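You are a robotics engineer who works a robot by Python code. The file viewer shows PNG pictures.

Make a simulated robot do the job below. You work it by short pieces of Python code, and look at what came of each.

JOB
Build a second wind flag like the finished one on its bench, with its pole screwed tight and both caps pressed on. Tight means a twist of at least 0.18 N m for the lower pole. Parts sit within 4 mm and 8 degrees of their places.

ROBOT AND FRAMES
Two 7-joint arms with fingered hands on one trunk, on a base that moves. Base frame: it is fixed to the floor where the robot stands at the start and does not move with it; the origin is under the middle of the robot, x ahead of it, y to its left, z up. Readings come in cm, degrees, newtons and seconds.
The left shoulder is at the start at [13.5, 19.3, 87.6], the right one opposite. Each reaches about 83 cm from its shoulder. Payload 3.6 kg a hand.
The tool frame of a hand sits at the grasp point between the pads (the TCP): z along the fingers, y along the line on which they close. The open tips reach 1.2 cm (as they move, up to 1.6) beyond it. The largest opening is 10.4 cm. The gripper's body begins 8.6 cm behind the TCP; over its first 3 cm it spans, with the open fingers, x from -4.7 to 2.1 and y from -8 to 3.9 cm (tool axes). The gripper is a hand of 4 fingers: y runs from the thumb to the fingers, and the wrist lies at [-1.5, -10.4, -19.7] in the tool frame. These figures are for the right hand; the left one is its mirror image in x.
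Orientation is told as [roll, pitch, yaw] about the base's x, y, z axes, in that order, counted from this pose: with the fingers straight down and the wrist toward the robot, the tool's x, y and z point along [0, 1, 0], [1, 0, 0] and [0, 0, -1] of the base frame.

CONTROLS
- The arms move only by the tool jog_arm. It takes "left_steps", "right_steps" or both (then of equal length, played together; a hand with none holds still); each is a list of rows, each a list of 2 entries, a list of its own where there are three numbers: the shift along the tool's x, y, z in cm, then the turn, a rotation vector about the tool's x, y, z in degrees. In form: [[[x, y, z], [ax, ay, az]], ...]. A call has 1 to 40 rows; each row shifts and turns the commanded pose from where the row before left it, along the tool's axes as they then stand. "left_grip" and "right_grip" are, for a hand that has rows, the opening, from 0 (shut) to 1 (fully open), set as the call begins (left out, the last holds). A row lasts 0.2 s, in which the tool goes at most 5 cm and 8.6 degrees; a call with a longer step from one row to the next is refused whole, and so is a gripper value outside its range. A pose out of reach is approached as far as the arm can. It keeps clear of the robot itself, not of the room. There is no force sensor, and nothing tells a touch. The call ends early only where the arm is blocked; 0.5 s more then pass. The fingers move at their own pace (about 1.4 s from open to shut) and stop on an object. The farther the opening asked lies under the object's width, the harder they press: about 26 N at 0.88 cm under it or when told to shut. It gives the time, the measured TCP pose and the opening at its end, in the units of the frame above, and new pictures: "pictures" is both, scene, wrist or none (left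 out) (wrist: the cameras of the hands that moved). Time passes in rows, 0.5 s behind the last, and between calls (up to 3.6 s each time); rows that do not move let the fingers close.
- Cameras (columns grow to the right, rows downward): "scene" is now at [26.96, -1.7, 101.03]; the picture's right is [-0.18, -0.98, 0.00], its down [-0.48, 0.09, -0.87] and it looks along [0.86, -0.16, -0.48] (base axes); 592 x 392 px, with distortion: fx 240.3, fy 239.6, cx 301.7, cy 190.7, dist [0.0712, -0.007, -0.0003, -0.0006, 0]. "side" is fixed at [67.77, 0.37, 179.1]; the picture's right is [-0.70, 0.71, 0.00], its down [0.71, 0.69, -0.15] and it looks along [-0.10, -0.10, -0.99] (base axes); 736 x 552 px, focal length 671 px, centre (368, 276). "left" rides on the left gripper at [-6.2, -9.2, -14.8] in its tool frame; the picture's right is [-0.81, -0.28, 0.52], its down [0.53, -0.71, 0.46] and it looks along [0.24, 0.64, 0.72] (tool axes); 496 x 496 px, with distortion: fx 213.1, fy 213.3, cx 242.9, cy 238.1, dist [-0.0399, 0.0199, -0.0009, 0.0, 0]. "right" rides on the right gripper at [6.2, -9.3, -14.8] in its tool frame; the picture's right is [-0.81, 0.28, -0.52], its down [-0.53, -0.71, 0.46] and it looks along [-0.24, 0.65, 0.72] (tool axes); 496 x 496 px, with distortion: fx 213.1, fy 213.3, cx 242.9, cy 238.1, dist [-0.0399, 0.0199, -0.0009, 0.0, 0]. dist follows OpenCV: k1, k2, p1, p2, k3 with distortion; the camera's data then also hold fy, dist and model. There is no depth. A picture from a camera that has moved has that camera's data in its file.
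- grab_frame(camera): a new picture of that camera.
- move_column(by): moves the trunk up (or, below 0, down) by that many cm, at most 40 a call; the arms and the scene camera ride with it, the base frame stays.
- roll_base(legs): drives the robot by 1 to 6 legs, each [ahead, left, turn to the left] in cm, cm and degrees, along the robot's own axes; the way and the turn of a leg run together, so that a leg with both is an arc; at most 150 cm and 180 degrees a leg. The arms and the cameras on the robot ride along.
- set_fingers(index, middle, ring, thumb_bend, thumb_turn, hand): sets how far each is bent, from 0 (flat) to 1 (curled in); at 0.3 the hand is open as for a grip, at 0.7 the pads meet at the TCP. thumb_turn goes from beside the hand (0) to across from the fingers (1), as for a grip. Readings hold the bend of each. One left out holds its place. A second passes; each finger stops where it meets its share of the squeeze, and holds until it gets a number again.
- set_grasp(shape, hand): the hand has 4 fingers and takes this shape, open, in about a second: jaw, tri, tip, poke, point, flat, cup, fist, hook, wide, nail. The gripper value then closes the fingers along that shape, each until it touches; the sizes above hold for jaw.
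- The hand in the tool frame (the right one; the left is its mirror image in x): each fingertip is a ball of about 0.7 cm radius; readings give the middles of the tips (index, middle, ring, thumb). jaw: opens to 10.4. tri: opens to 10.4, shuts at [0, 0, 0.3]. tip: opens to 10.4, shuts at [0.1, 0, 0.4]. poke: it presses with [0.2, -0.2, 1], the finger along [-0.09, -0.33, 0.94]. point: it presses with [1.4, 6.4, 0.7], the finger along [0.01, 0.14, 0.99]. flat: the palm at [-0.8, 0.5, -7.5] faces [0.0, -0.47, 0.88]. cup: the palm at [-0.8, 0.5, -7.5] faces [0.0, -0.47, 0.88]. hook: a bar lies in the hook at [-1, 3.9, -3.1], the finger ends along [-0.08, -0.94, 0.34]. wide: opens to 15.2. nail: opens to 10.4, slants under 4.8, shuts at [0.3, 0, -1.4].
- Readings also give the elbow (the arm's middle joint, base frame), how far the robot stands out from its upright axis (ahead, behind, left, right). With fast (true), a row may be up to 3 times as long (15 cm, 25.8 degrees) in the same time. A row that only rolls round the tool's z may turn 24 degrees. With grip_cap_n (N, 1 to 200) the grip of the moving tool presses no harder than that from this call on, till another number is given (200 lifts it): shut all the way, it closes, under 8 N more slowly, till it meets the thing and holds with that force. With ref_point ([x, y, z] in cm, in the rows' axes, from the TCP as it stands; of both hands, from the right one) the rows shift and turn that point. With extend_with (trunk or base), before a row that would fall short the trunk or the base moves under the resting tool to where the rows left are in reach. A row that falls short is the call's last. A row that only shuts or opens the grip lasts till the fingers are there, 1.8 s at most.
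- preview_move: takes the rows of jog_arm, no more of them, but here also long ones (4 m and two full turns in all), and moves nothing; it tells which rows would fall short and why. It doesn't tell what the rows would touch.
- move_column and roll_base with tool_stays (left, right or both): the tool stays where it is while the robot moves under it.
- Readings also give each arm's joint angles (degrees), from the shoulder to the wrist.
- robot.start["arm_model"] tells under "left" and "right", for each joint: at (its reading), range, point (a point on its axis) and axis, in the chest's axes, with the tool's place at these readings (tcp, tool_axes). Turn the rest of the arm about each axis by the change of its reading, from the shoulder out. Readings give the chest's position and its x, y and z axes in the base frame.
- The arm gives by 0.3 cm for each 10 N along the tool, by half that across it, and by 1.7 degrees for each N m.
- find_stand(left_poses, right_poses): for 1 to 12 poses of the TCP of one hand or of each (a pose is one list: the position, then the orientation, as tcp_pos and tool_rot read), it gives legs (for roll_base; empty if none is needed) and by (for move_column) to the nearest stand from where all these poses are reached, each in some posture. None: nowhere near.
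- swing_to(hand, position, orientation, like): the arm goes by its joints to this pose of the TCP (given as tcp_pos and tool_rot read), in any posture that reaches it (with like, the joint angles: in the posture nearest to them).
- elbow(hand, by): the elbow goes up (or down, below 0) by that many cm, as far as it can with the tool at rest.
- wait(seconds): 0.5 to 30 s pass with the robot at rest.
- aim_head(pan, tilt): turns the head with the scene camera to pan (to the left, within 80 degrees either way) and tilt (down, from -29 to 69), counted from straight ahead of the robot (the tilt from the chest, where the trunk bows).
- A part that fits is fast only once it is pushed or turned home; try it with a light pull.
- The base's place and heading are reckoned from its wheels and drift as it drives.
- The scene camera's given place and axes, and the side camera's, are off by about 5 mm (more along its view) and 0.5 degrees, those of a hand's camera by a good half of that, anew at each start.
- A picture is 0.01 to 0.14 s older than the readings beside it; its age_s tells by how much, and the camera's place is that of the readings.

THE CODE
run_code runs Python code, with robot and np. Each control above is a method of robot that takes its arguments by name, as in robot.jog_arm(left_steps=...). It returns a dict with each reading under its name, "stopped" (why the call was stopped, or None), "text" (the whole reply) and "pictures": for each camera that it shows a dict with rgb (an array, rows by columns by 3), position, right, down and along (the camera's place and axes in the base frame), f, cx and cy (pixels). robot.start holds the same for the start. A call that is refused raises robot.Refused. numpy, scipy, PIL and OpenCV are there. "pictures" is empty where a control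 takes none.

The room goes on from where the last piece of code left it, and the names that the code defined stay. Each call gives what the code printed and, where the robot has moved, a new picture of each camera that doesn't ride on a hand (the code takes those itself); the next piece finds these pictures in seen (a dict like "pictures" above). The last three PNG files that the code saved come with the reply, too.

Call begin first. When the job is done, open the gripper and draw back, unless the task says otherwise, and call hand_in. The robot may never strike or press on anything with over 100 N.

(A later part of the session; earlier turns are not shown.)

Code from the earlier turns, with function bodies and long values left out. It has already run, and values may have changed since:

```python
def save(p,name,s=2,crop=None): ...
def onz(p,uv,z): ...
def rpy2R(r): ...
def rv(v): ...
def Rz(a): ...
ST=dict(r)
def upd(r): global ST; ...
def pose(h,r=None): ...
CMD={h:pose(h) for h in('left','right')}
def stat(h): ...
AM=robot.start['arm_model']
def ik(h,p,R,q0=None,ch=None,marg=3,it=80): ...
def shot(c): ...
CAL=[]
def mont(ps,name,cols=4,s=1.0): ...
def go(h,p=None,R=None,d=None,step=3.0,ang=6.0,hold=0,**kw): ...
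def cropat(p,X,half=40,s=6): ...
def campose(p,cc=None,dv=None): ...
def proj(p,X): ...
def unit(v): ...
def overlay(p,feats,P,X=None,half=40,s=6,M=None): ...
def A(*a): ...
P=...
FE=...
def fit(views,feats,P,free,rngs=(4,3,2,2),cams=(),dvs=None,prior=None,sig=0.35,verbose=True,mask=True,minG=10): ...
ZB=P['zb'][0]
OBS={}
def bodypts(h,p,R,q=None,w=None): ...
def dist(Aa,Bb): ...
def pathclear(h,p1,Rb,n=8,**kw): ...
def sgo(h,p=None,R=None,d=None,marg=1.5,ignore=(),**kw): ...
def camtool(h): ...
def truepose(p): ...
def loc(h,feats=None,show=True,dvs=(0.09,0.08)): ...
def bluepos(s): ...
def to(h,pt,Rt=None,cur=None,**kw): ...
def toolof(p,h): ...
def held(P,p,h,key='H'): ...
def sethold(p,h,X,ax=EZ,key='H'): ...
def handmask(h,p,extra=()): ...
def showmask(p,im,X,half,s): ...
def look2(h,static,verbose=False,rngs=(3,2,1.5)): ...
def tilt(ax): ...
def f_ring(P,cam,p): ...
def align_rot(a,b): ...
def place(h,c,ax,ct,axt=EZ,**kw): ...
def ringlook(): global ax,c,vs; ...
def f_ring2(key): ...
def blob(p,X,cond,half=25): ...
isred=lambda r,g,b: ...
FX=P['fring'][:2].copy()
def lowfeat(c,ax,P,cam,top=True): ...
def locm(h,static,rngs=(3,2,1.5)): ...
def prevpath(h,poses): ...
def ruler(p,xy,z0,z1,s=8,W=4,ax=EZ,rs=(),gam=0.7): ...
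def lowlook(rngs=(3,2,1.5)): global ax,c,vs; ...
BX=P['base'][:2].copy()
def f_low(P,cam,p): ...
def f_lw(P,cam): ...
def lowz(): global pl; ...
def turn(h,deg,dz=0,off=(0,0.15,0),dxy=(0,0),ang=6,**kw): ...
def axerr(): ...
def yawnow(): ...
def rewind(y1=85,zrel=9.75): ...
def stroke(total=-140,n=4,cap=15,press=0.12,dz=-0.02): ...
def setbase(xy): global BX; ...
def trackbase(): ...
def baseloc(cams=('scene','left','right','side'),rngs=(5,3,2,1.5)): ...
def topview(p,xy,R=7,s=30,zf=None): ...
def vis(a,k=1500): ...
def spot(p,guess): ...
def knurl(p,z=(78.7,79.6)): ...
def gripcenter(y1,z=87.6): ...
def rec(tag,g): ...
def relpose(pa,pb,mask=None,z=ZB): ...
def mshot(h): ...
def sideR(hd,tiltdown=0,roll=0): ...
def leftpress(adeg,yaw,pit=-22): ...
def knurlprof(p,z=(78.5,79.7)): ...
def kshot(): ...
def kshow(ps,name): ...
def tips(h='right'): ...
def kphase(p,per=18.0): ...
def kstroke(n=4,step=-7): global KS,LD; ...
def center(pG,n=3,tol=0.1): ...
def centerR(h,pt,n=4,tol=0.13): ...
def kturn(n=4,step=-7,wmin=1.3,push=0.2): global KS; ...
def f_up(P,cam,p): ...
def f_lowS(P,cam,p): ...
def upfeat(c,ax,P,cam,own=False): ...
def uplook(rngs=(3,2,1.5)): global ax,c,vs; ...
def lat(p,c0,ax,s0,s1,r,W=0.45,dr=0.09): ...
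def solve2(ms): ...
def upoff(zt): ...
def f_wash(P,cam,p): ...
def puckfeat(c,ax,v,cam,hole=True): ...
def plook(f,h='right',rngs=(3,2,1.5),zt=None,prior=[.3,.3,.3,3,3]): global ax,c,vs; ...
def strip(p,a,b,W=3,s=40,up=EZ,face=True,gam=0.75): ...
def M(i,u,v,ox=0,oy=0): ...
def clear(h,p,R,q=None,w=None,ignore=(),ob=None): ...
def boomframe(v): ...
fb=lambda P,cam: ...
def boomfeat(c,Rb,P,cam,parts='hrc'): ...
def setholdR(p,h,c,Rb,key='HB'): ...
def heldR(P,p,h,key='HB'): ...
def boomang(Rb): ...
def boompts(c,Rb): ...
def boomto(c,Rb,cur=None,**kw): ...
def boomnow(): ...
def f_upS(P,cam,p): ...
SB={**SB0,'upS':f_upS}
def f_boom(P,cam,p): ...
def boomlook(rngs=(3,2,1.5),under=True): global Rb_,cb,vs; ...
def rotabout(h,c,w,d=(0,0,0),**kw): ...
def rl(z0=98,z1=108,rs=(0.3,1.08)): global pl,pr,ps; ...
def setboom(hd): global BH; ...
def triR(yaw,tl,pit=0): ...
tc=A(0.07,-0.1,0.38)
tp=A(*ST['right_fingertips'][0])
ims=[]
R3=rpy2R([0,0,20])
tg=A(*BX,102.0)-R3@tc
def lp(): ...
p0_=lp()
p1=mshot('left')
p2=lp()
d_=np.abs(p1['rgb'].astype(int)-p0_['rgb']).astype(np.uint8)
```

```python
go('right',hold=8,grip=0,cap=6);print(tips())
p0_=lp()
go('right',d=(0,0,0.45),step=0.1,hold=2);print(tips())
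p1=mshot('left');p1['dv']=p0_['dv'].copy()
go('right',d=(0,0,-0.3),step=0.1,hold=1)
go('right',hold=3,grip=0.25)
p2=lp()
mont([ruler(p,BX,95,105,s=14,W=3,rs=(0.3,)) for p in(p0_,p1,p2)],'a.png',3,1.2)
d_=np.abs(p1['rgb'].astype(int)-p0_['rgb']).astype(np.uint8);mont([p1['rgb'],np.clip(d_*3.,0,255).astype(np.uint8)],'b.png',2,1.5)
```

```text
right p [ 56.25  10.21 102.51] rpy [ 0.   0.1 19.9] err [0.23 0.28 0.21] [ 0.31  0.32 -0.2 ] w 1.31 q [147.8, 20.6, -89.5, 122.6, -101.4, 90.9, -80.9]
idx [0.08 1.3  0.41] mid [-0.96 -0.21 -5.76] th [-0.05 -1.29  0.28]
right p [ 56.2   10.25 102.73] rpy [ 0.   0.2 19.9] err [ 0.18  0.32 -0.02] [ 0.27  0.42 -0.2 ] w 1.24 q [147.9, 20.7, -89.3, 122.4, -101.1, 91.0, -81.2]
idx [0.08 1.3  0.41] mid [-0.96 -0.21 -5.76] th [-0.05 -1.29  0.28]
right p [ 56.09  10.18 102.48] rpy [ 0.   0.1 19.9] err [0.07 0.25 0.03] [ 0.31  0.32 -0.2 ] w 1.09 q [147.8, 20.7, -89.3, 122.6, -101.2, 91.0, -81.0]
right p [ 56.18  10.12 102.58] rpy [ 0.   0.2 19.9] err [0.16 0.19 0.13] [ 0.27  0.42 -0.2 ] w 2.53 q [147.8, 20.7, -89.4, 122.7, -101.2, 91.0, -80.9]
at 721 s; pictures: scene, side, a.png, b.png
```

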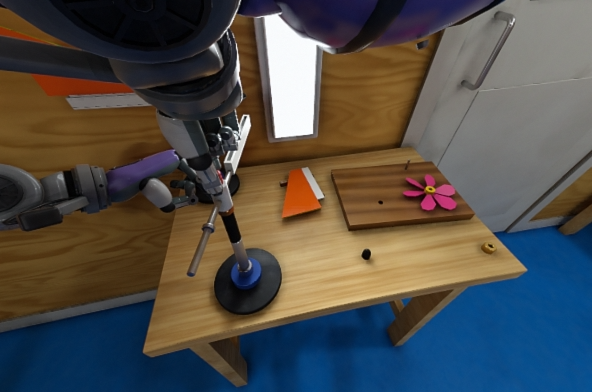

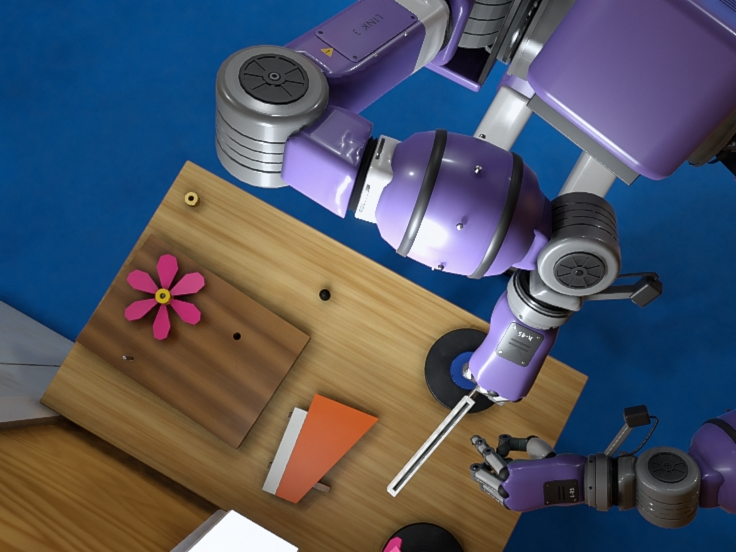

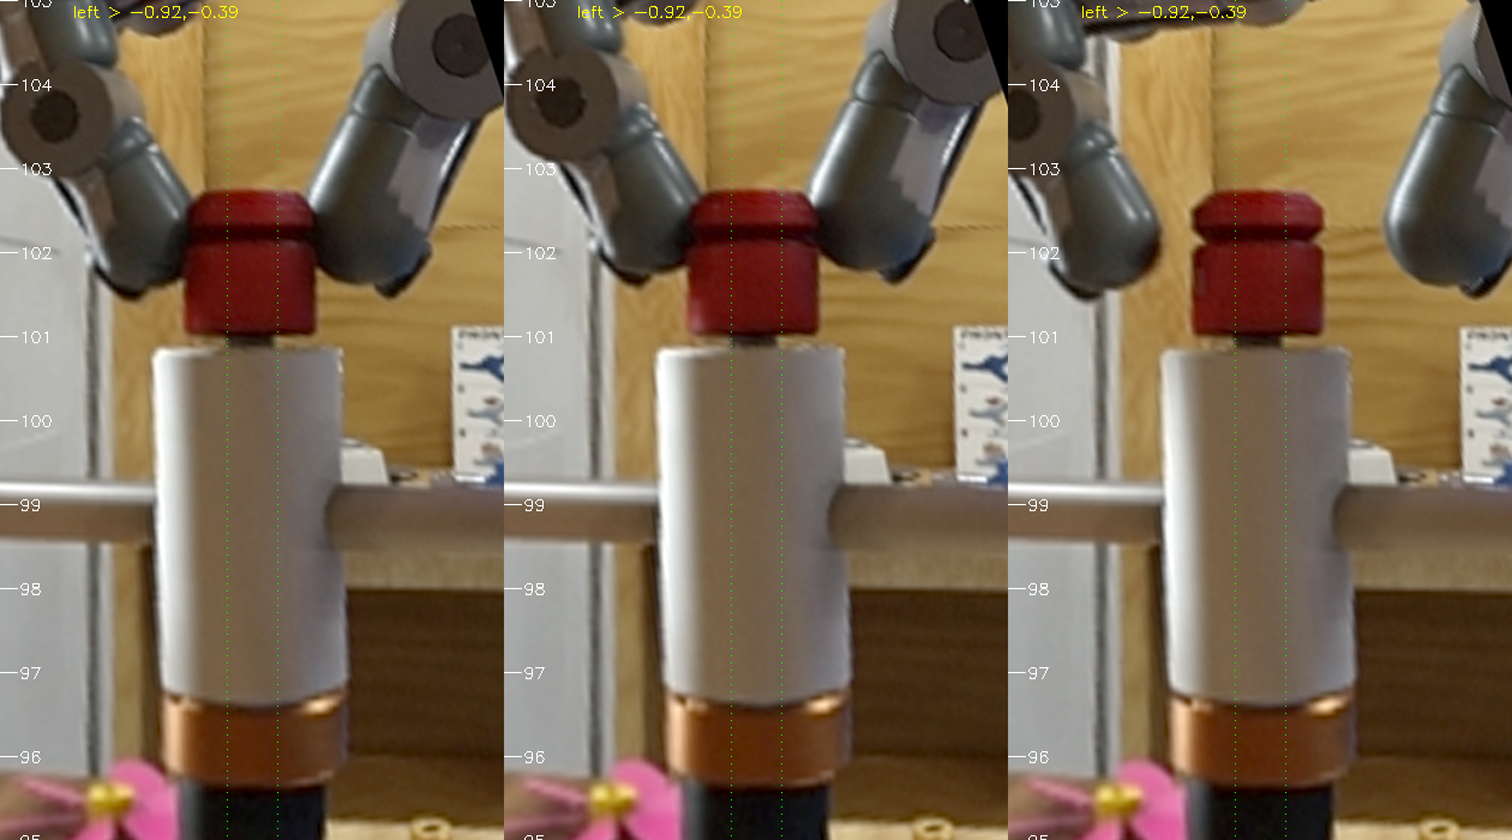

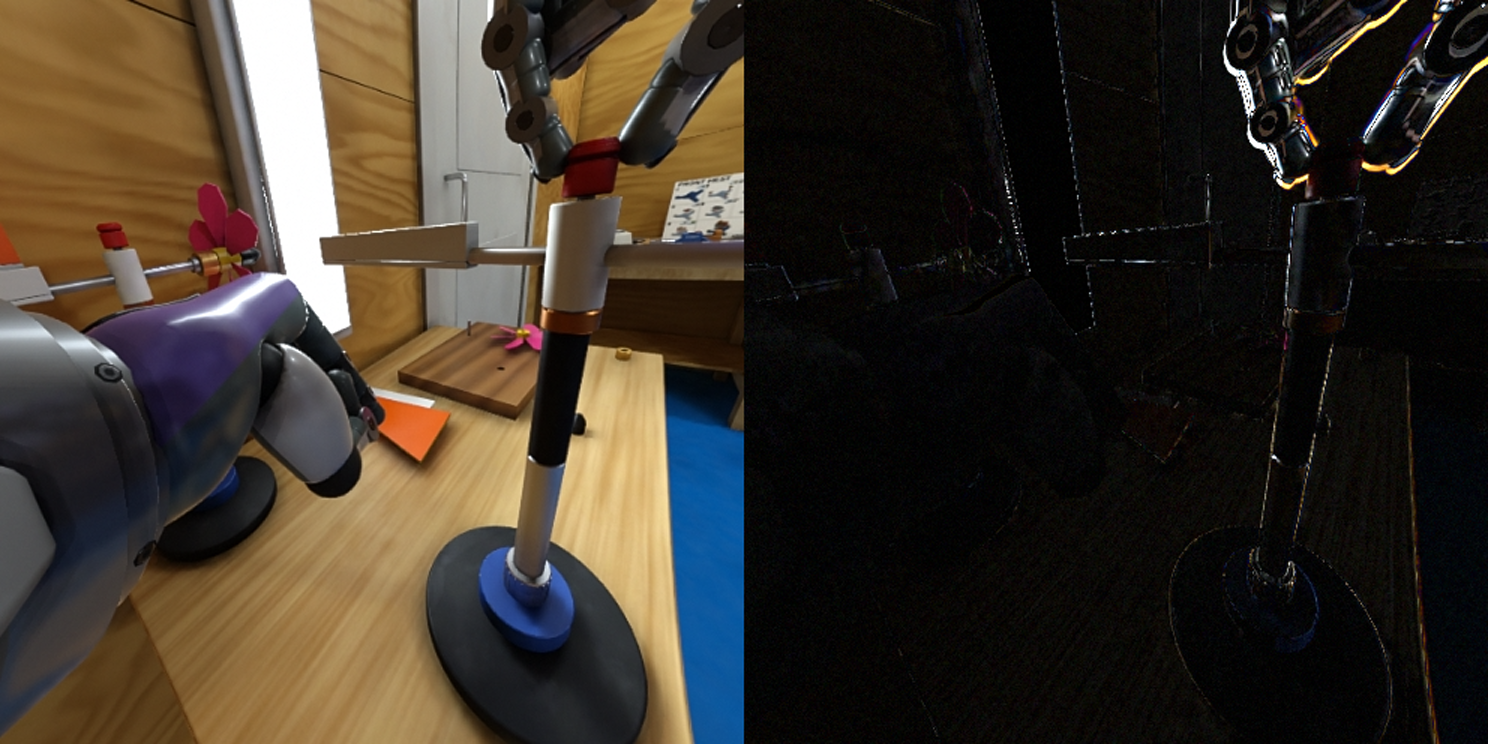

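```python
go('right',d=(0,0,5),step=1.0)
print(AM['right']['range'])
ZR=98.9
def hv(h): return A(np.cos(np.radians(h)),np.sin(np.radians(h)),0)
for H in (90,100,110,120,130):
    for roll in (-60,-30,0,30):
        R=sideR(H)@rv([0,0,roll]);out=[]
        for s in (6.5,16):
            p=A(*BX,ZR)-hv(H)*s;best=None
            for q0 in ([100,60,-60,120,-60,30,0],[60,60,-20,120,0,0,0],[130,50,-80,120,-90,40,-20]):
                q,e=ik('right',p,R,q0);rg=np.array(AM['right']['range']);m=np.minimum(q-rg[:,0],rg[:,1]-q).min()
                if best is None or (m-10*e)>best[0]: best=(m-10*e,q,e)
            out.append('%.0f %s'%(best[0],best[1].round().astype(int)))
        print(H,roll,*out)
```

```text
right p [ 56.13  10.32 107.65] rpy [ 0.   0.2 19.9] err [0.11 0.39 0.2 ] [ 0.27  0.42 -0.2 ] w 2.52 q [153.0, 20.8, -85.3, 117.7, -94.3, 93.0, -86.1]
[[-66.0, 170.0], [-23.0, 147.0], [-147.0, 147.0], [2.0, 144.0], [-164.0, 164.0], [-115.0, 115.0], [-172.0, 172.0]]
90 -60 16 [ 35  48 -35 128  34  26  42] 15 [ 15  64 -17 129  35  42  51]
90 -30 4 [ 19  32 -17 140  46  -6  48] 3 [ -1  60  -2 140  53  20  58]
90 0 -27 [ 19   9  -3 141  57 -42  53] -28 [ 134   90 -144  141  -92  -34 -120]
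90 30 -45 [  69   67  -57  141 -161   25  -16] -43 [ 121   95 -114  141 -132   -2  -42]
100 -60 24 [ 52  55 -49 120  33  35  54] 26 [ 37  67 -34 118  30  49  66]
100 -30 11 [ 36  52 -32 133  54   9  56] 14 [ 22  74 -22 130  48  31  74]
100 0 -2 [ 26  29  -8 141  58 -36  71] 5 [  7  58   9 139 104 -13  43]
100 30 -14 [ 100   72  -86  141 -161   19   -8] -2 [112  93 -99 141 -83   5 -88]
110 -60 33 [ 67  55 -61 111  28  44  68] 39 [ 58  64 -50 105  23  57  81]
110 -30 20 [ 66  63 -62 124  50  24  72] 26 [ 54  74 -49 118  33  38  97]
110 0 10 [ 40  50 -22 134  77 -20  67] 17 [ 58  83 -49 127  29  19 130]
110 30 7 [  52   55  -25  137 -108   39  -72] 15 [  32   56    4  129  -80   49 -100]
120 -60 43 [ 78  52 -70 101  24  54  80] 48 [ 75  57 -62  91  18  67  92]
120 -30 30 [ 91  61 -87 114  43  36  89] 40 [ 82  68 -74 104  25  48 111]
120 0 20 [ 56  56 -37 124 122 -20  29] 15 [  42   52  -10  113  -51   43 -157]
120 30 18 [ 75  63 -50 126 -77  30 -97] 28 [  89   76  -66  116  -35   34 -137]
130 -60 51 [ 87  46 -77  90  20  64  90] 36 [ 86  48 -71  75  16  79 101]
130 -30 40 [ 108   55 -105  104   40   49   99] 54 [ 99  59 -91  89  24  60 118]
130 0 22 [  55   42  -25  113  -62   45 -150] 14 [  56   43  -15   99  -53   60 -158]
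130 30 29 [  73   53  -42  115  -67   47 -112] 43 [  70   55  -32  101  -55   61 -126]
at 722 s; pictures: scene, side
```

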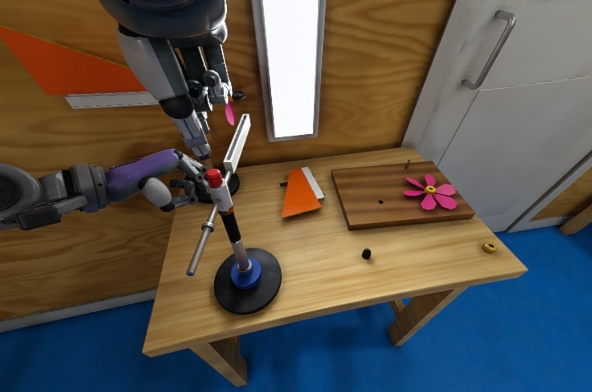

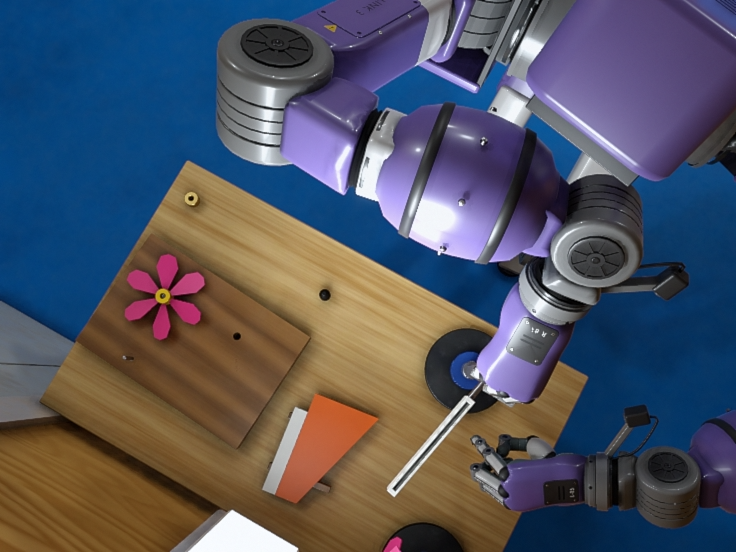

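```python
c0=A(*FX,98.95);d0=hv(-70)
mont([strip(p,c0+d0*3,c0+d0*14,W=4,s=55) for p in (CAL[20],CAL[18],p2,shot('scene'))],'a.png',2,1)
def near(X,L,n=5):
    c=[]
    for i,p in enumerate(L):
        cp=campose(p);Y=(X-cp[0])@cp[1]
        if Y[2]>0:
            u,v=proj(p,X)
            if 10<u<p['rgb'].shape[1]-10 and 10<v<p['rgb'].shape[0]-10 and Y[2]>0.45*np.linalg.norm(Y): c.append((round(float(Y[2]),1),i,round(float(np.degrees(np.arcsin(unit(cp[0]-X)[2]))))))
    c.sort();return c[:n]
c=near(A(81.02,-30.3,78),CAL,8);print(c)
mont([ruler(CAL[i],P['prop'],73,83,s=8,W=7,rs=(1.08,)) for _,i,_ in c[:6]],'b.png',3,0.9)
```

```text
[(22.4, 12, 24), (25.5, 10, 28), (26.0, 8, 47), (28.2, 11, 29), (28.6, 5, 51), (30.2, 2, 65), (31.0, 23, 33), (31.2, 3, 61)]
at 722 s; pictures: a.png, b.png
```

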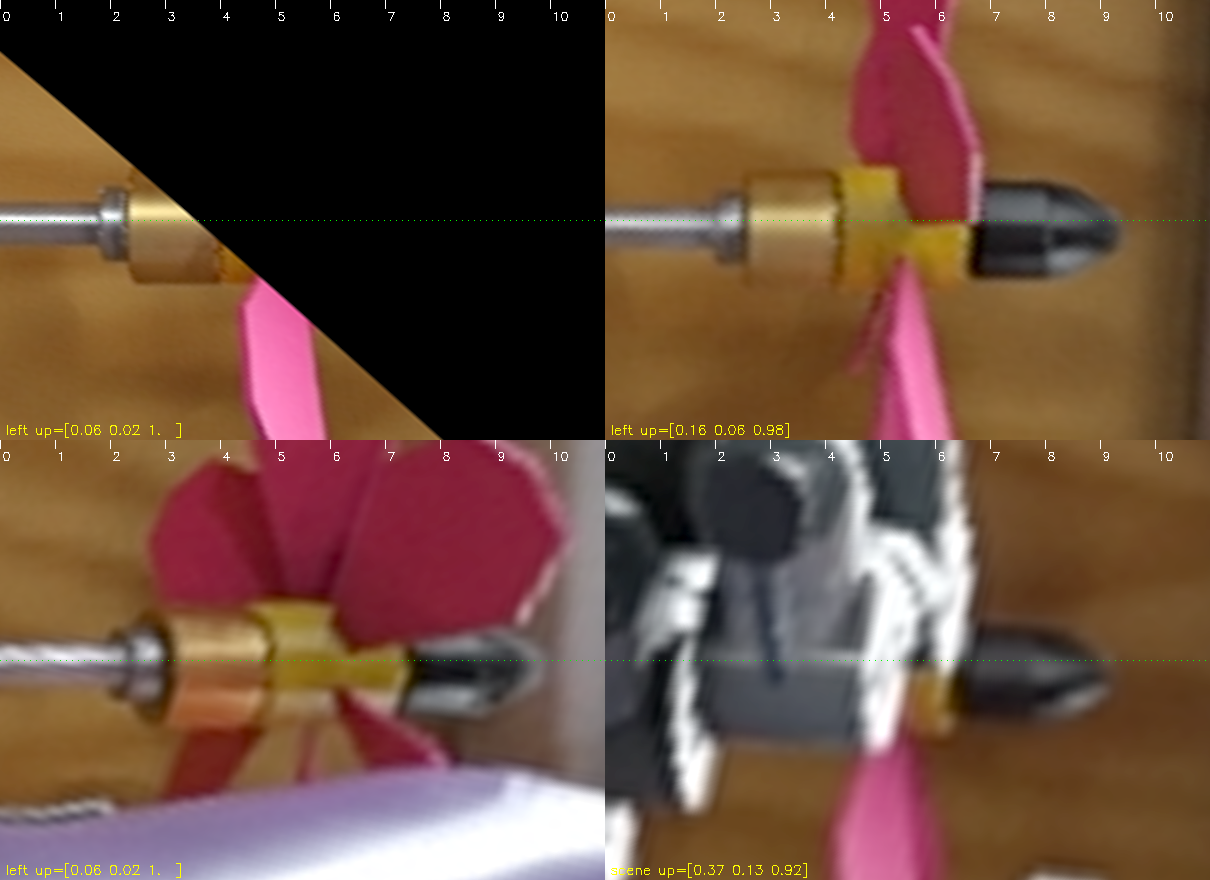

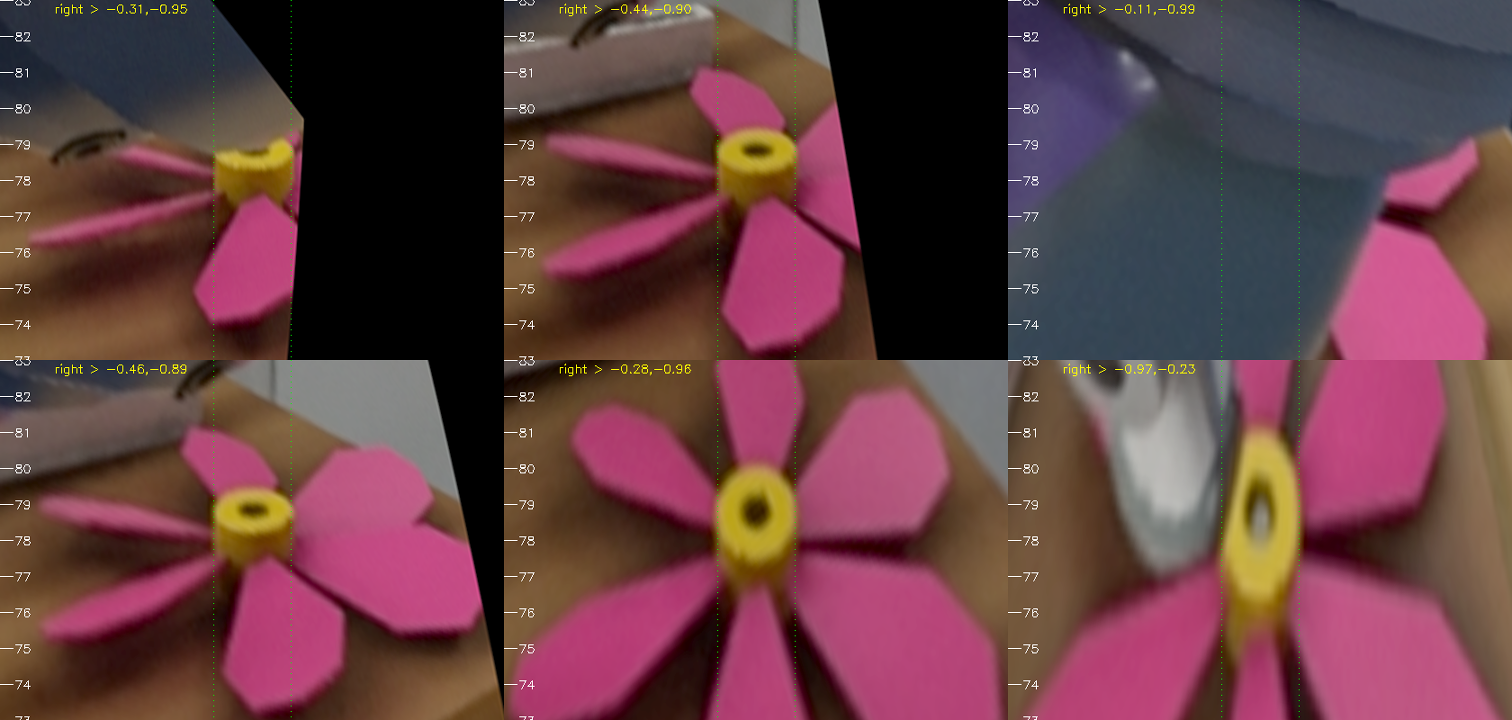

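```python
sgo('left',(56,24,97),marg=1.5)
sgo('left',(52,36,110),rpy2R([-25,-15,-20]),marg=1.5)
sw=np.vstack([boompts(A(*BX,ZR),Rz(h)) for h in range(183,300,8)])
print('left to sweep',dist(bodypts('left',*pose('left'),ST['left_joint angles']),sw),'fin',dist(OBS['fin'],sw))
q=ST['right_joint angles']
for yaw in range(20,-91,-15):
    q,e=ik('right',A(*BX,100.7),rpy2R([0,0,yaw]),q);print(yaw,q.round(),round(e,2))
q=ST['right_joint angles']
for yaw in range(35,81,15):
    q,e=ik('right',A(*BX,100.7),rpy2R([0,0,yaw]),q);print(yaw,q.round(),round(e,2))
```

```text
left p [56.14 23.88 97.03] rpy [-33.7 -25.2 -19.5] err [ 0.14 -0.12  0.03] [0.15 0.16 0.14] w 0.0 q [81.9, 79.3, -51.8, 115.6, 135.6, -36.8, -25.7]
left p [ 52.15  35.99 110.03] rpy [-25.2 -15.  -19.9] err [ 0.15 -0.01  0.03] [-0.18  0.07  0.05] w 0.0 q [100.8, 80.3, -39.8, 97.6, 127.8, -75.2, -10.2]
left to sweep 10.511181725188512 fin 2.02883329539842
20 [ 147.   20.  -92.  124. -104.   89.  -79.] 0.01
5 [ 148.   15.  -93.  120. -100.   97.  -65.] 0.01
-10 [149.  10. -94. 115. -95. 104. -52.] 0.0
-25 [149.   5. -95. 109. -89. 109. -40.] 0.0
-40 [150.   2. -97. 102. -81. 112. -29.] 0.02
-55 [ 153.   -2. -102.   95.  -72.  112.  -20.] 0.0
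-70 [ 154.   -5. -106.   87.  -63.  112.  -11.] 0.0
-85 [ 155.   -7. -110.   81.  -54.  112.   -2.] 0.0
35 [ 144.   26.  -90.  126. -106.   82.  -95.] 0.0
50 [ 141.   30.  -88.  126. -104.   73. -112.] 0.0
65 [ 139.   34.  -87.  124.  -99.   66. -132.] 0.0
80 [ 136.   35.  -85.  120.  -89.   61. -154.] 0.0
at 726 s; pictures: scene, side
```

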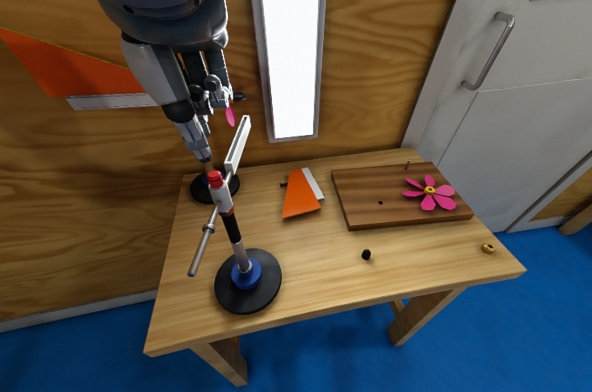

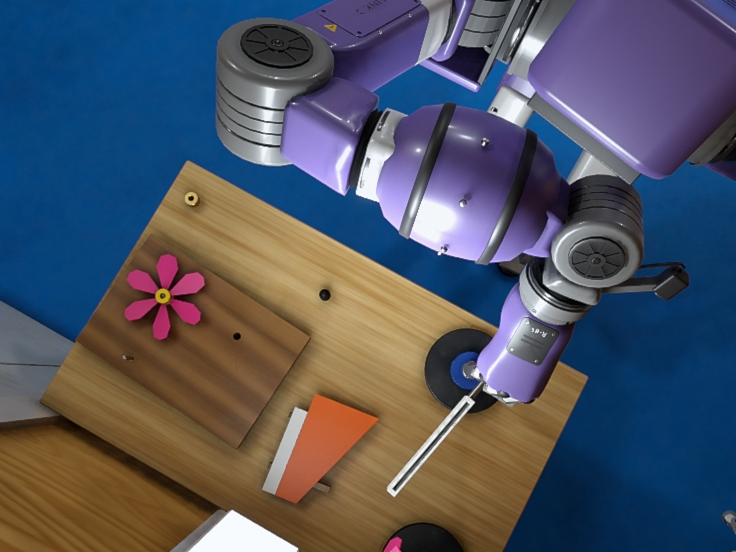

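```python
go('right',(56.1,10.2,109),rpy2R([0,0,-35]),step=1.5,ang=6)
upd(robot.set_grasp(shape='tri',hand='right'))
go('right',hold=3,grip=0.27,cap=4)
R3=rpy2R([0,0,-35]);tcc=A(0.05,0.1,0.35);tg=A(*BX,100.35)-R3@tcc
to('right',tg+A(0,0,3.5),R3,step=1.2,hold=1)
centerR('right',tg+A(0,0,3));to('right',tg,step=0.5,hold=1);centerR('right',tg)
go('right',hold=8,grip=0,cap=4);print(tips())
pr=shot('right');save(pr,'a.png',1.5)
```

```text
right p [ 56.17  10.34 109.16] rpy [  0.3   0.1 -35.2] err [0.07 0.14 0.16] [ 0.3  -0.09 -0.2 ] w 2.52 q [158.9, 3.3, -92.2, 96.2, -77.5, 115.4, -41.6]
right p [ 56.16  10.32 109.15] rpy [  0.1   0.1 -35.1] err [0.06 0.12 0.15] [ 0.14  0.02 -0.1 ] w 2.88 q [158.9, 3.3, -92.2, 96.2, -77.5, 115.3, -41.7]
right p [ 56.11  10.4  104.33] rpy [  0.1   0.1 -35.1] err [0.12 0.26 0.28] [ 0.28  0.05 -0.2 ] w 2.88 q [155.0, 3.1, -96.3, 101.4, -79.8, 110.6, -36.4]
err [-0.08  0.12 -0.14]
right p [ 56.08  10.13 100.74] rpy [  0.3   0.1 -35.2] err [0.17 0.21 0.06] [ 0.44 -0.07 -0.3 ] w 2.88 q [151.8, 2.8, -98.6, 104.3, -82.3, 108.4, -33.0]
err [-0.06  0.09 -0.02]
right p [ 55.97  10.3  100.68] rpy [  0.3   0.1 -35.2] err [0.2  0.29 0.08] [ 0.44 -0.07 -0.3 ] w 1.53 q [151.7, 2.5, -98.6, 104.3, -82.2, 108.4, -32.6]
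idx [0.95 1.7  0.48] mid [-0.75  1.32  0.53] th [ 0.01 -1.62  0.31]
at 741 s; pictures: scene, side, a.png
```

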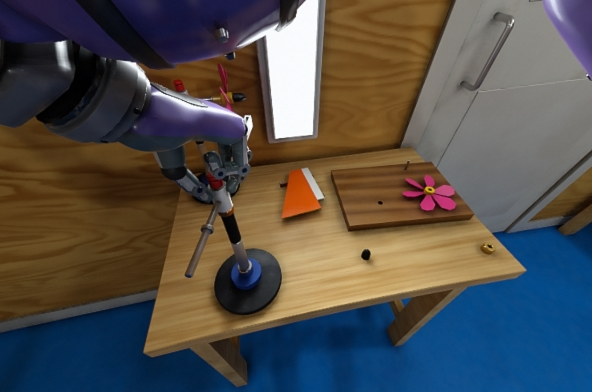

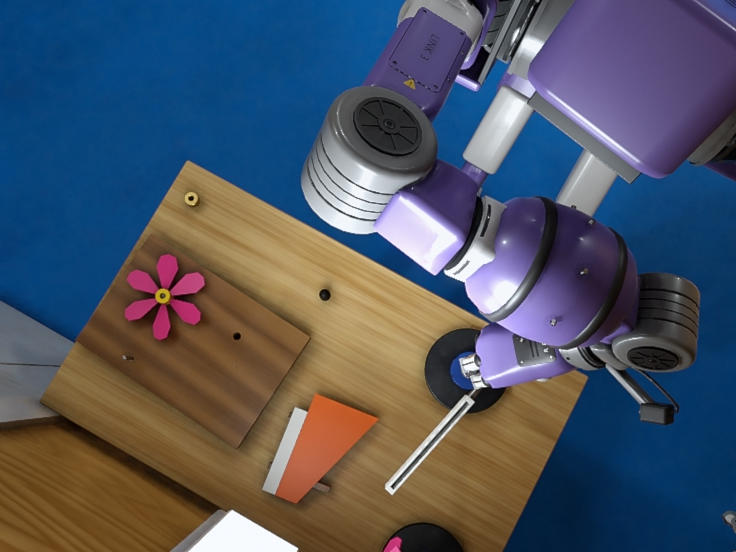

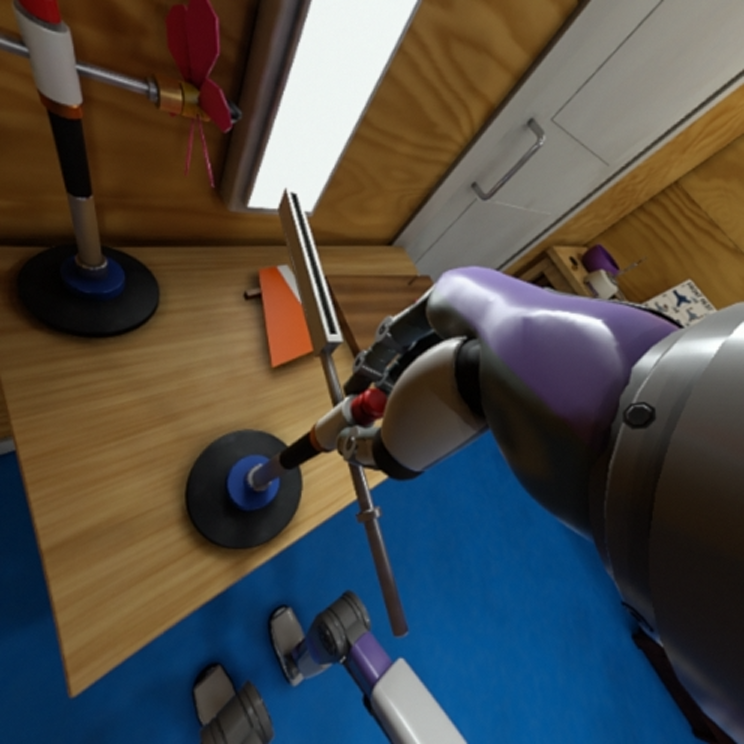

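```python
go('right',hold=4,grip=0,cap=5);print(tips())
pc,Rc_=pose('right');off=Rc_.T@(A(*BX,100.35)-pc);print(off)
for k in range(3):
    rotabout('right',(*BX,100.35),(0,0,18),ang=3,quiet=True)
    pc,Rc_=pose('right');e=A(*BX,100.35)-(pc+Rc_@off)
    if np.linalg.norm(e)>0.15: go('right',d=e*0.7,quiet=True)
    print(e,ST['right_tool_rot'],ST['right_gripper_width'])
```

```text
right p [ 55.97  10.3  100.68] rpy [  0.2   0.1 -35.1] err [0.2  0.29 0.08] [ 0.36 -0.01 -0.2 ] w 1.6 q [151.7, 2.5, -98.6, 104.3, -82.2, 108.4, -32.6]
idx [0.95 1.7  0.48] mid [-0.91  1.18  0.4 ] th [ 0.07 -1.63  0.29]
[0.06 0.19 0.33]
[0.14 0.09 0.02] [0.2, 0.1, -17.2] 1.46
[0.07 0.09 0.08] [0.0, -0.1, 1.3] 1.51
[-0.12  0.09  0.06] [0.1, -0.3, 18.9] 1.36
at 749 s; pictures: scene, side
```

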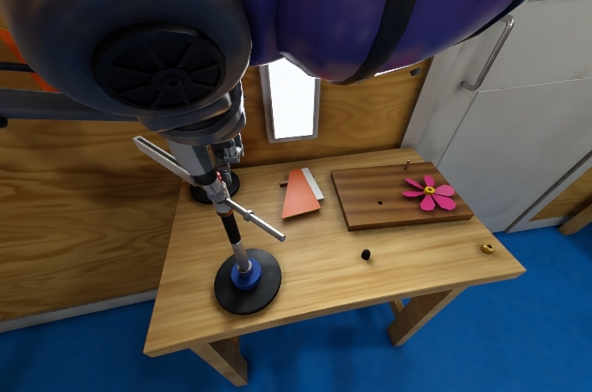

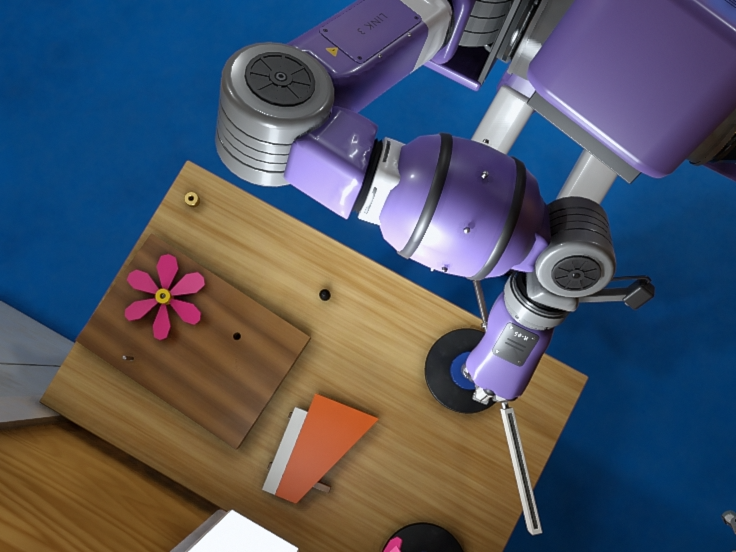

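```python
for k in range(3):
    rotabout('right',(*BX,100.35),(0,0,17.5),ang=3,quiet=True)
    pc,Rc_=pose('right');e=A(*BX,100.35)-(pc+Rc_@off)
    if np.linalg.norm(e)>0.15: go('right',d=e*0.7,quiet=True)
    print(e,ST['right_tool_rot'],ST['right_gripper_width'])
go('right',hold=3,grip=0.28)
go('right',d=(0,0,1),step=0.3,quiet=True)
go('right',d=(0,0,6),step=1.2)
setboom(290)
pr=shot('right');save(pr,'a.png',1.5)
```

```text
[-0.2   0.13  0.02] [0.1, -0.2, 36.8] 1.4
[ 0.09 -0.18  0.07] [0.0, -0.3, 53.9] 1.41
[-0.09 -0.03 -0.08] [0.1, -0.7, 71.6] 1.38
right p [ 55.94  10.17 100.82] rpy [ 0.2 -0.7 71.6] err [0.06 0.31 0.11] [0.66 0.1  0.  ] w 2.92 q [139.6, 35.5, -88.9, 122.9, -94.3, 60.5, -141.5]
right p [ 56.03  10.02 107.81] rpy [ 0.1 -0.2 71.7] err [0.15 0.16 0.1 ] [0.16 0.16 0.1 ] w 2.92 q [147.0, 34.0, -84.3, 116.5, -82.4, 65.8, -146.6]
at 759 s; pictures: scene, side, a.png
```

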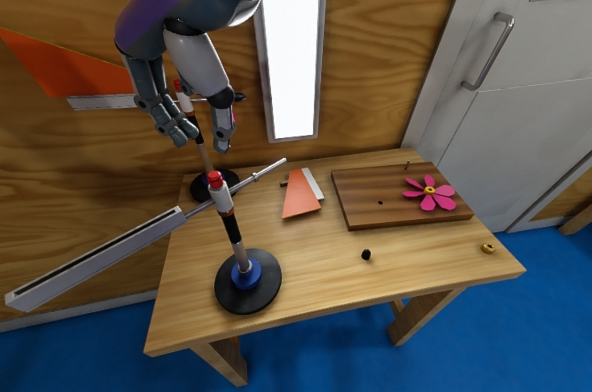

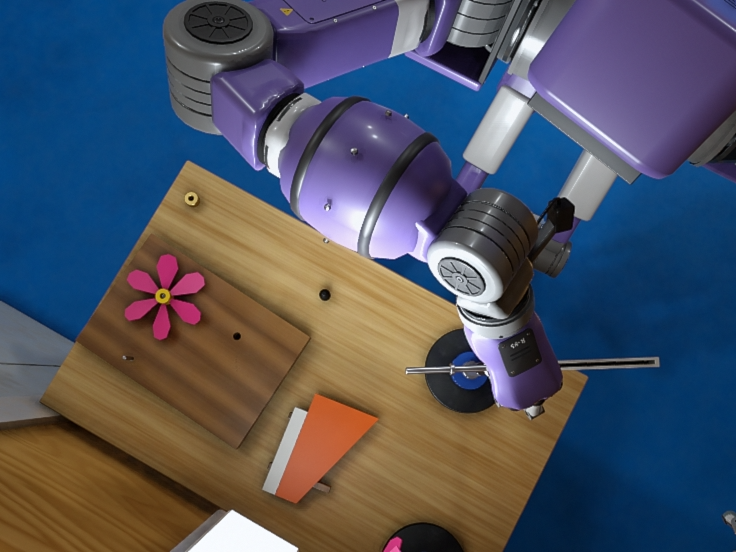

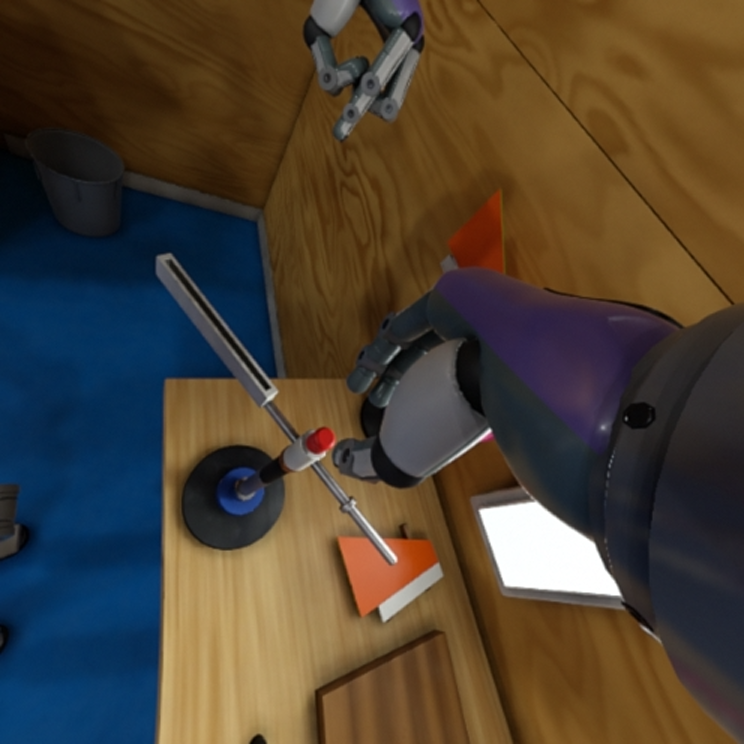

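```python
P['bh']=A(*BX,ZR,-43.,0.5,0.)
P['bd'][0]=1.1;P['bd'][1]=2.02;P['bd'][12]=2.02;P['bd'][3]=0.3
def f_b2(P,cam,p=None):
    c,Rb=boomframe(P['bh']);return boomfeat(c,Rb,P,cam,p.get('parts','rt') if p else 'rt')
def bhead(init=None,show=False):
    global sd_b
    sd_b=shot('side');sd_b['parts']='rt'
    if init is not None: P['bh'][3]=init
    fit([sd_b],{'b':f_b2},P,[('bh',[3])],rngs=(6,4,3,2),prior={'bh':[1,1,1,10,2,2]},verbose=False)
    if show: save(overlay(sd_b,{'b':f_b2},P,A(*BX,ZR),170,3),'a.png',1)
    return round(float(P['bh'][3]),2)
s_=shot('side');a=onz(s_,(658,361),ZR+1.4);b=onz(s_,(406,371),ZR);print(a,b,np.degrees(np.arctan2(*(b-a)[1::-1])))
print(bhead(np.degrees(np.arctan2(*(b-a)[1::-1]))))
upd(robot.wait(seconds=3));print(bhead(show=True))
```

```text
[ 42.47  23.04 100.3 ] [64.02  3.07 98.9 ] -42.8089437563677
-43.18
-43.18
at 762 s; pictures: scene, side, a.png
```

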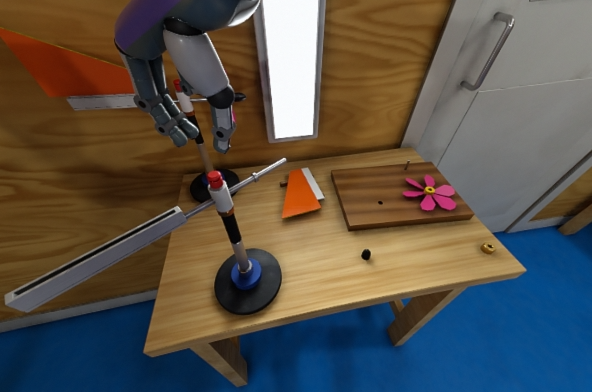

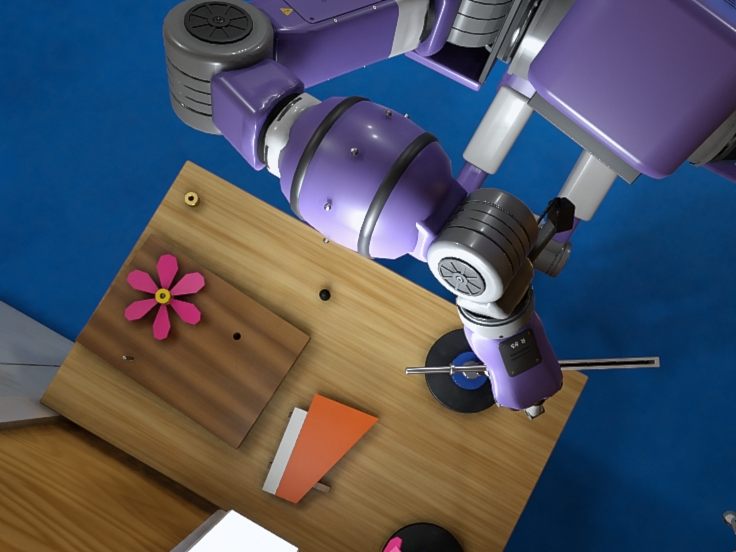

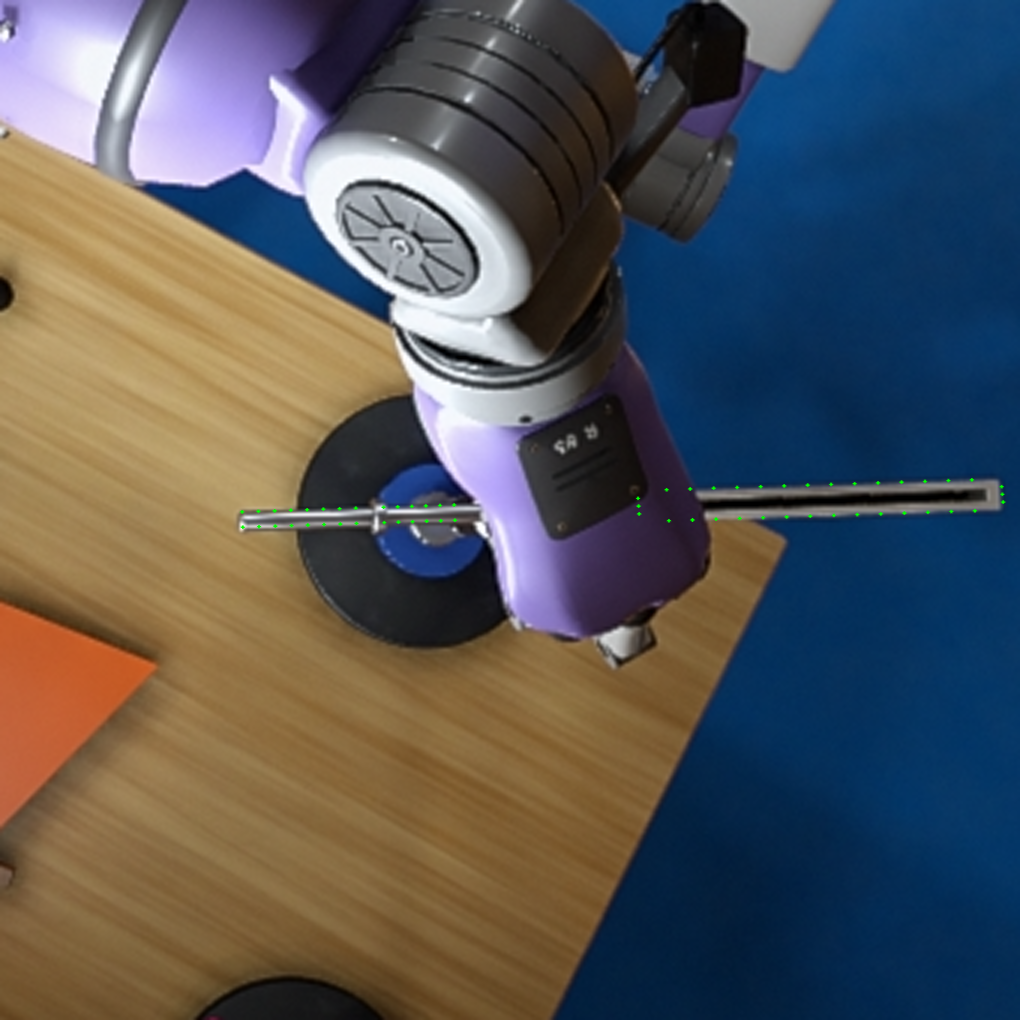

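```python
setboom(-43.2)
sgo('right',(60,0,111),rpy2R([0,0,35]),marg=1.5)
sgo('right',(66,-25,102),rpy2R([0,0,0]),marg=1.5)
Rg=rpy2R([0,0,-15])
sgo('right',(67.7,-39.7,86),Rg,hold=2)
v1=mshot('right')
sgo('right',(69.5,-42,79.5),Rg,hold=2)
v2=mshot('right')
print(P['brass'])
print(fit([v1,v2],{'brass':FE['brass']},P,['brass'],rngs=(4,3,2)),P['brass'])
mont([overlay(v,{'brass':FE['brass']},P,A(*P['brass'][:2],ZB+1),30,7) for v in(v1,v2)]+[ruler(v2,P['brass'],72,78,s=14,W=3,rs=(1.1,))],'a.png',3,1)
```

```text
right p [ 60.2   -0.04 111.  ] rpy [ 0.3 -0.3 34.9] err [ 0.2  -0.04  0.  ] [ 0.42 -0.07 -0.1 ] w 2.92 q [151.7, 45.3, -79.9, 122.9, -88.6, 86.3, -117.2]
right p [ 66.26 -24.89 101.93] rpy [0.2 0.  0.3] err [ 0.26  0.11 -0.07] [0.2 0.  0.3] w 2.92 q [140.5, 87.9, -83.3, 133.7, -104.7, 89.6, -119.8]
right p [ 67.71 -39.59  85.73] rpy [  0.    0.2 -14.8] err [ 0.01  0.11 -0.27] [0.05 0.19 0.2 ] w 2.92 q [127.4, 107.1, -102.7, 125.4, -127.3, 62.5, -120.1]
right p [ 69.69 -41.73  79.2 ] rpy [  0.    0.2 -14.8] err [ 0.19  0.27 -0.3 ] [0.05 0.19 0.2 ] w 2.92 q [121.6, 102.0, -110.3, 115.6, -134.6, 49.3, -114.8]
[ 67.7  -39.68   1.1    1.22   0.42]
rng 2 n 70 med|r| 0.442 frac>1px 0.07
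({('brass', 0): 0.018, ('brass', 1): 0.019, ('brass', 2): 0.014, ('brass', 3): 0.073, ('brass', 4): 0.011}, array([], dtype=float64)) [ 67.64 -39.63   1.04   1.59   0.43]
at 769 s; pictures: scene, side, a.png
```

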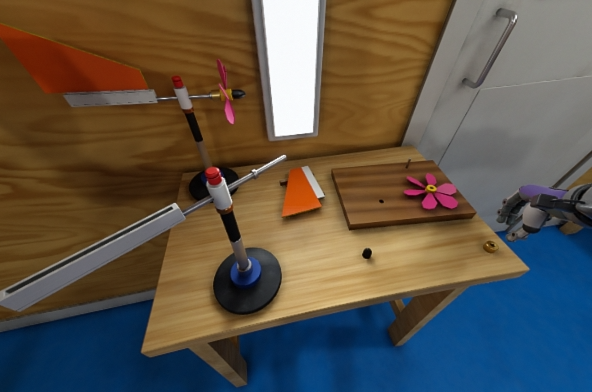

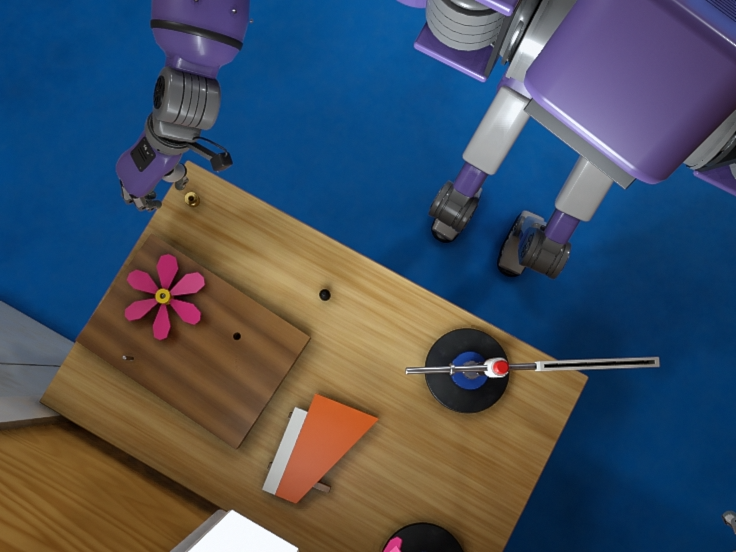

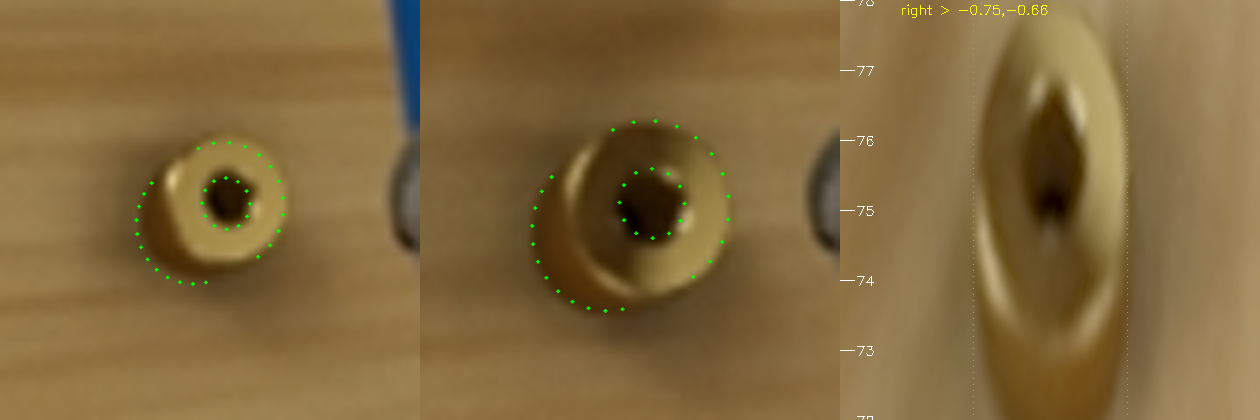

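```python
print(ST['right_elbow'],ST['chest position'])
upd(robot.elbow(hand='right',by=-12));stat('right');print(ST['right_elbow'])
P['brass'][2]=1.07;P['brass'][3]=1.6
tg=A(67.66,-39.66,ZB+1.05)-Rg@tcc
to('right',tg+A(0,0,3),Rg,step=1.0,hold=1)
centerR('right',tg+A(0,0,2));to('right',tg,step=0.4,hold=1);centerR('right',tg)
v1=mshot('right')
go('right',hold=10,grip=0,cap=4);print(tips())
go('right',hold=4,grip=0,cap=7);print(tips())
v2=mshot('right');gp=pose('right')
go('right',d=(0,0,4),step=0.6,hold=1);print(tips())
v3=mshot('right')
mont([cropat(v,pose('right',v['st'])[0],35,6) for v in(v1,v2,v3)],'a.png',3,1)
```

```text
[34.96, -52.6, 109.05] [22.42, -3.46, 110.92]
right p [ 69.72 -41.62  79.3 ] rpy [  0.    0.2 -14.8] err [ 0.22  0.38 -0.2 ] [0.05 0.19 0.2 ] w 2.92 q [167.3, 112.5, -142.9, 115.5, -136.0, 61.7, -129.9]
[32.85, -51.21, 101.13]
right p [ 67.5  -39.73  79.06] rpy [  0.    0.1 -14.8] err [0.17 0.33 0.17] [0.08 0.29 0.4 ] w 2.92 q [159.4, 112.9, -138.7, 122.1, -139.1, 62.1, -123.7]
err [ 0.03  0.05 -0.04]
right p [ 67.55 -39.77  75.8 ] rpy [  0.    0.2 -14.8] err [ 0.09  0.16 -0.1 ] [0.1  0.39 0.4 ] w 2.92 q [143.1, 104.1, -135.8, 118.9, -144.5, 51.5, -109.7]
err [ 0.03  0.08 -0.09]
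right p [ 67.58 -39.6   75.59] rpy [  0.    0.1 -14.8] err [ 0.21  0.33 -0.17] [0.08 0.29 0.4 ] w 1.48 q [137.8, 102.9, -132.2, 118.9, -145.2, 50.2, -107.4]
idx [0.96 1.45 0.36] mid [-0.84  1.43  0.41] th [ 0.02 -1.72  0.3 ]
right p [ 67.57 -39.6   75.58] rpy [  0.    0.1 -14.8] err [ 0.2   0.33 -0.18] [0.08 0.29 0.4 ] w 1.57 q [137.8, 102.9, -132.2, 118.9, -145.2, 50.2, -107.4]
idx [0.96 1.45 0.36] mid [-0.91  1.27  0.35] th [-0.02 -1.62  0.15]
right p [ 67.49 -39.51  79.59] rpy [  0.    0.1 -14.8] err [ 0.12  0.42 -0.17] [0.08 0.29 0.4 ] w 1.54 q [134.2, 105.6, -120.8, 122.5, -138.1, 55.4, -113.8]
idx [0.9  1.25 0.38] mid [-0.91  1.27  0.35] th [-0.02 -1.62  0.15]
at 781 s; pictures: scene, side, a.png
```

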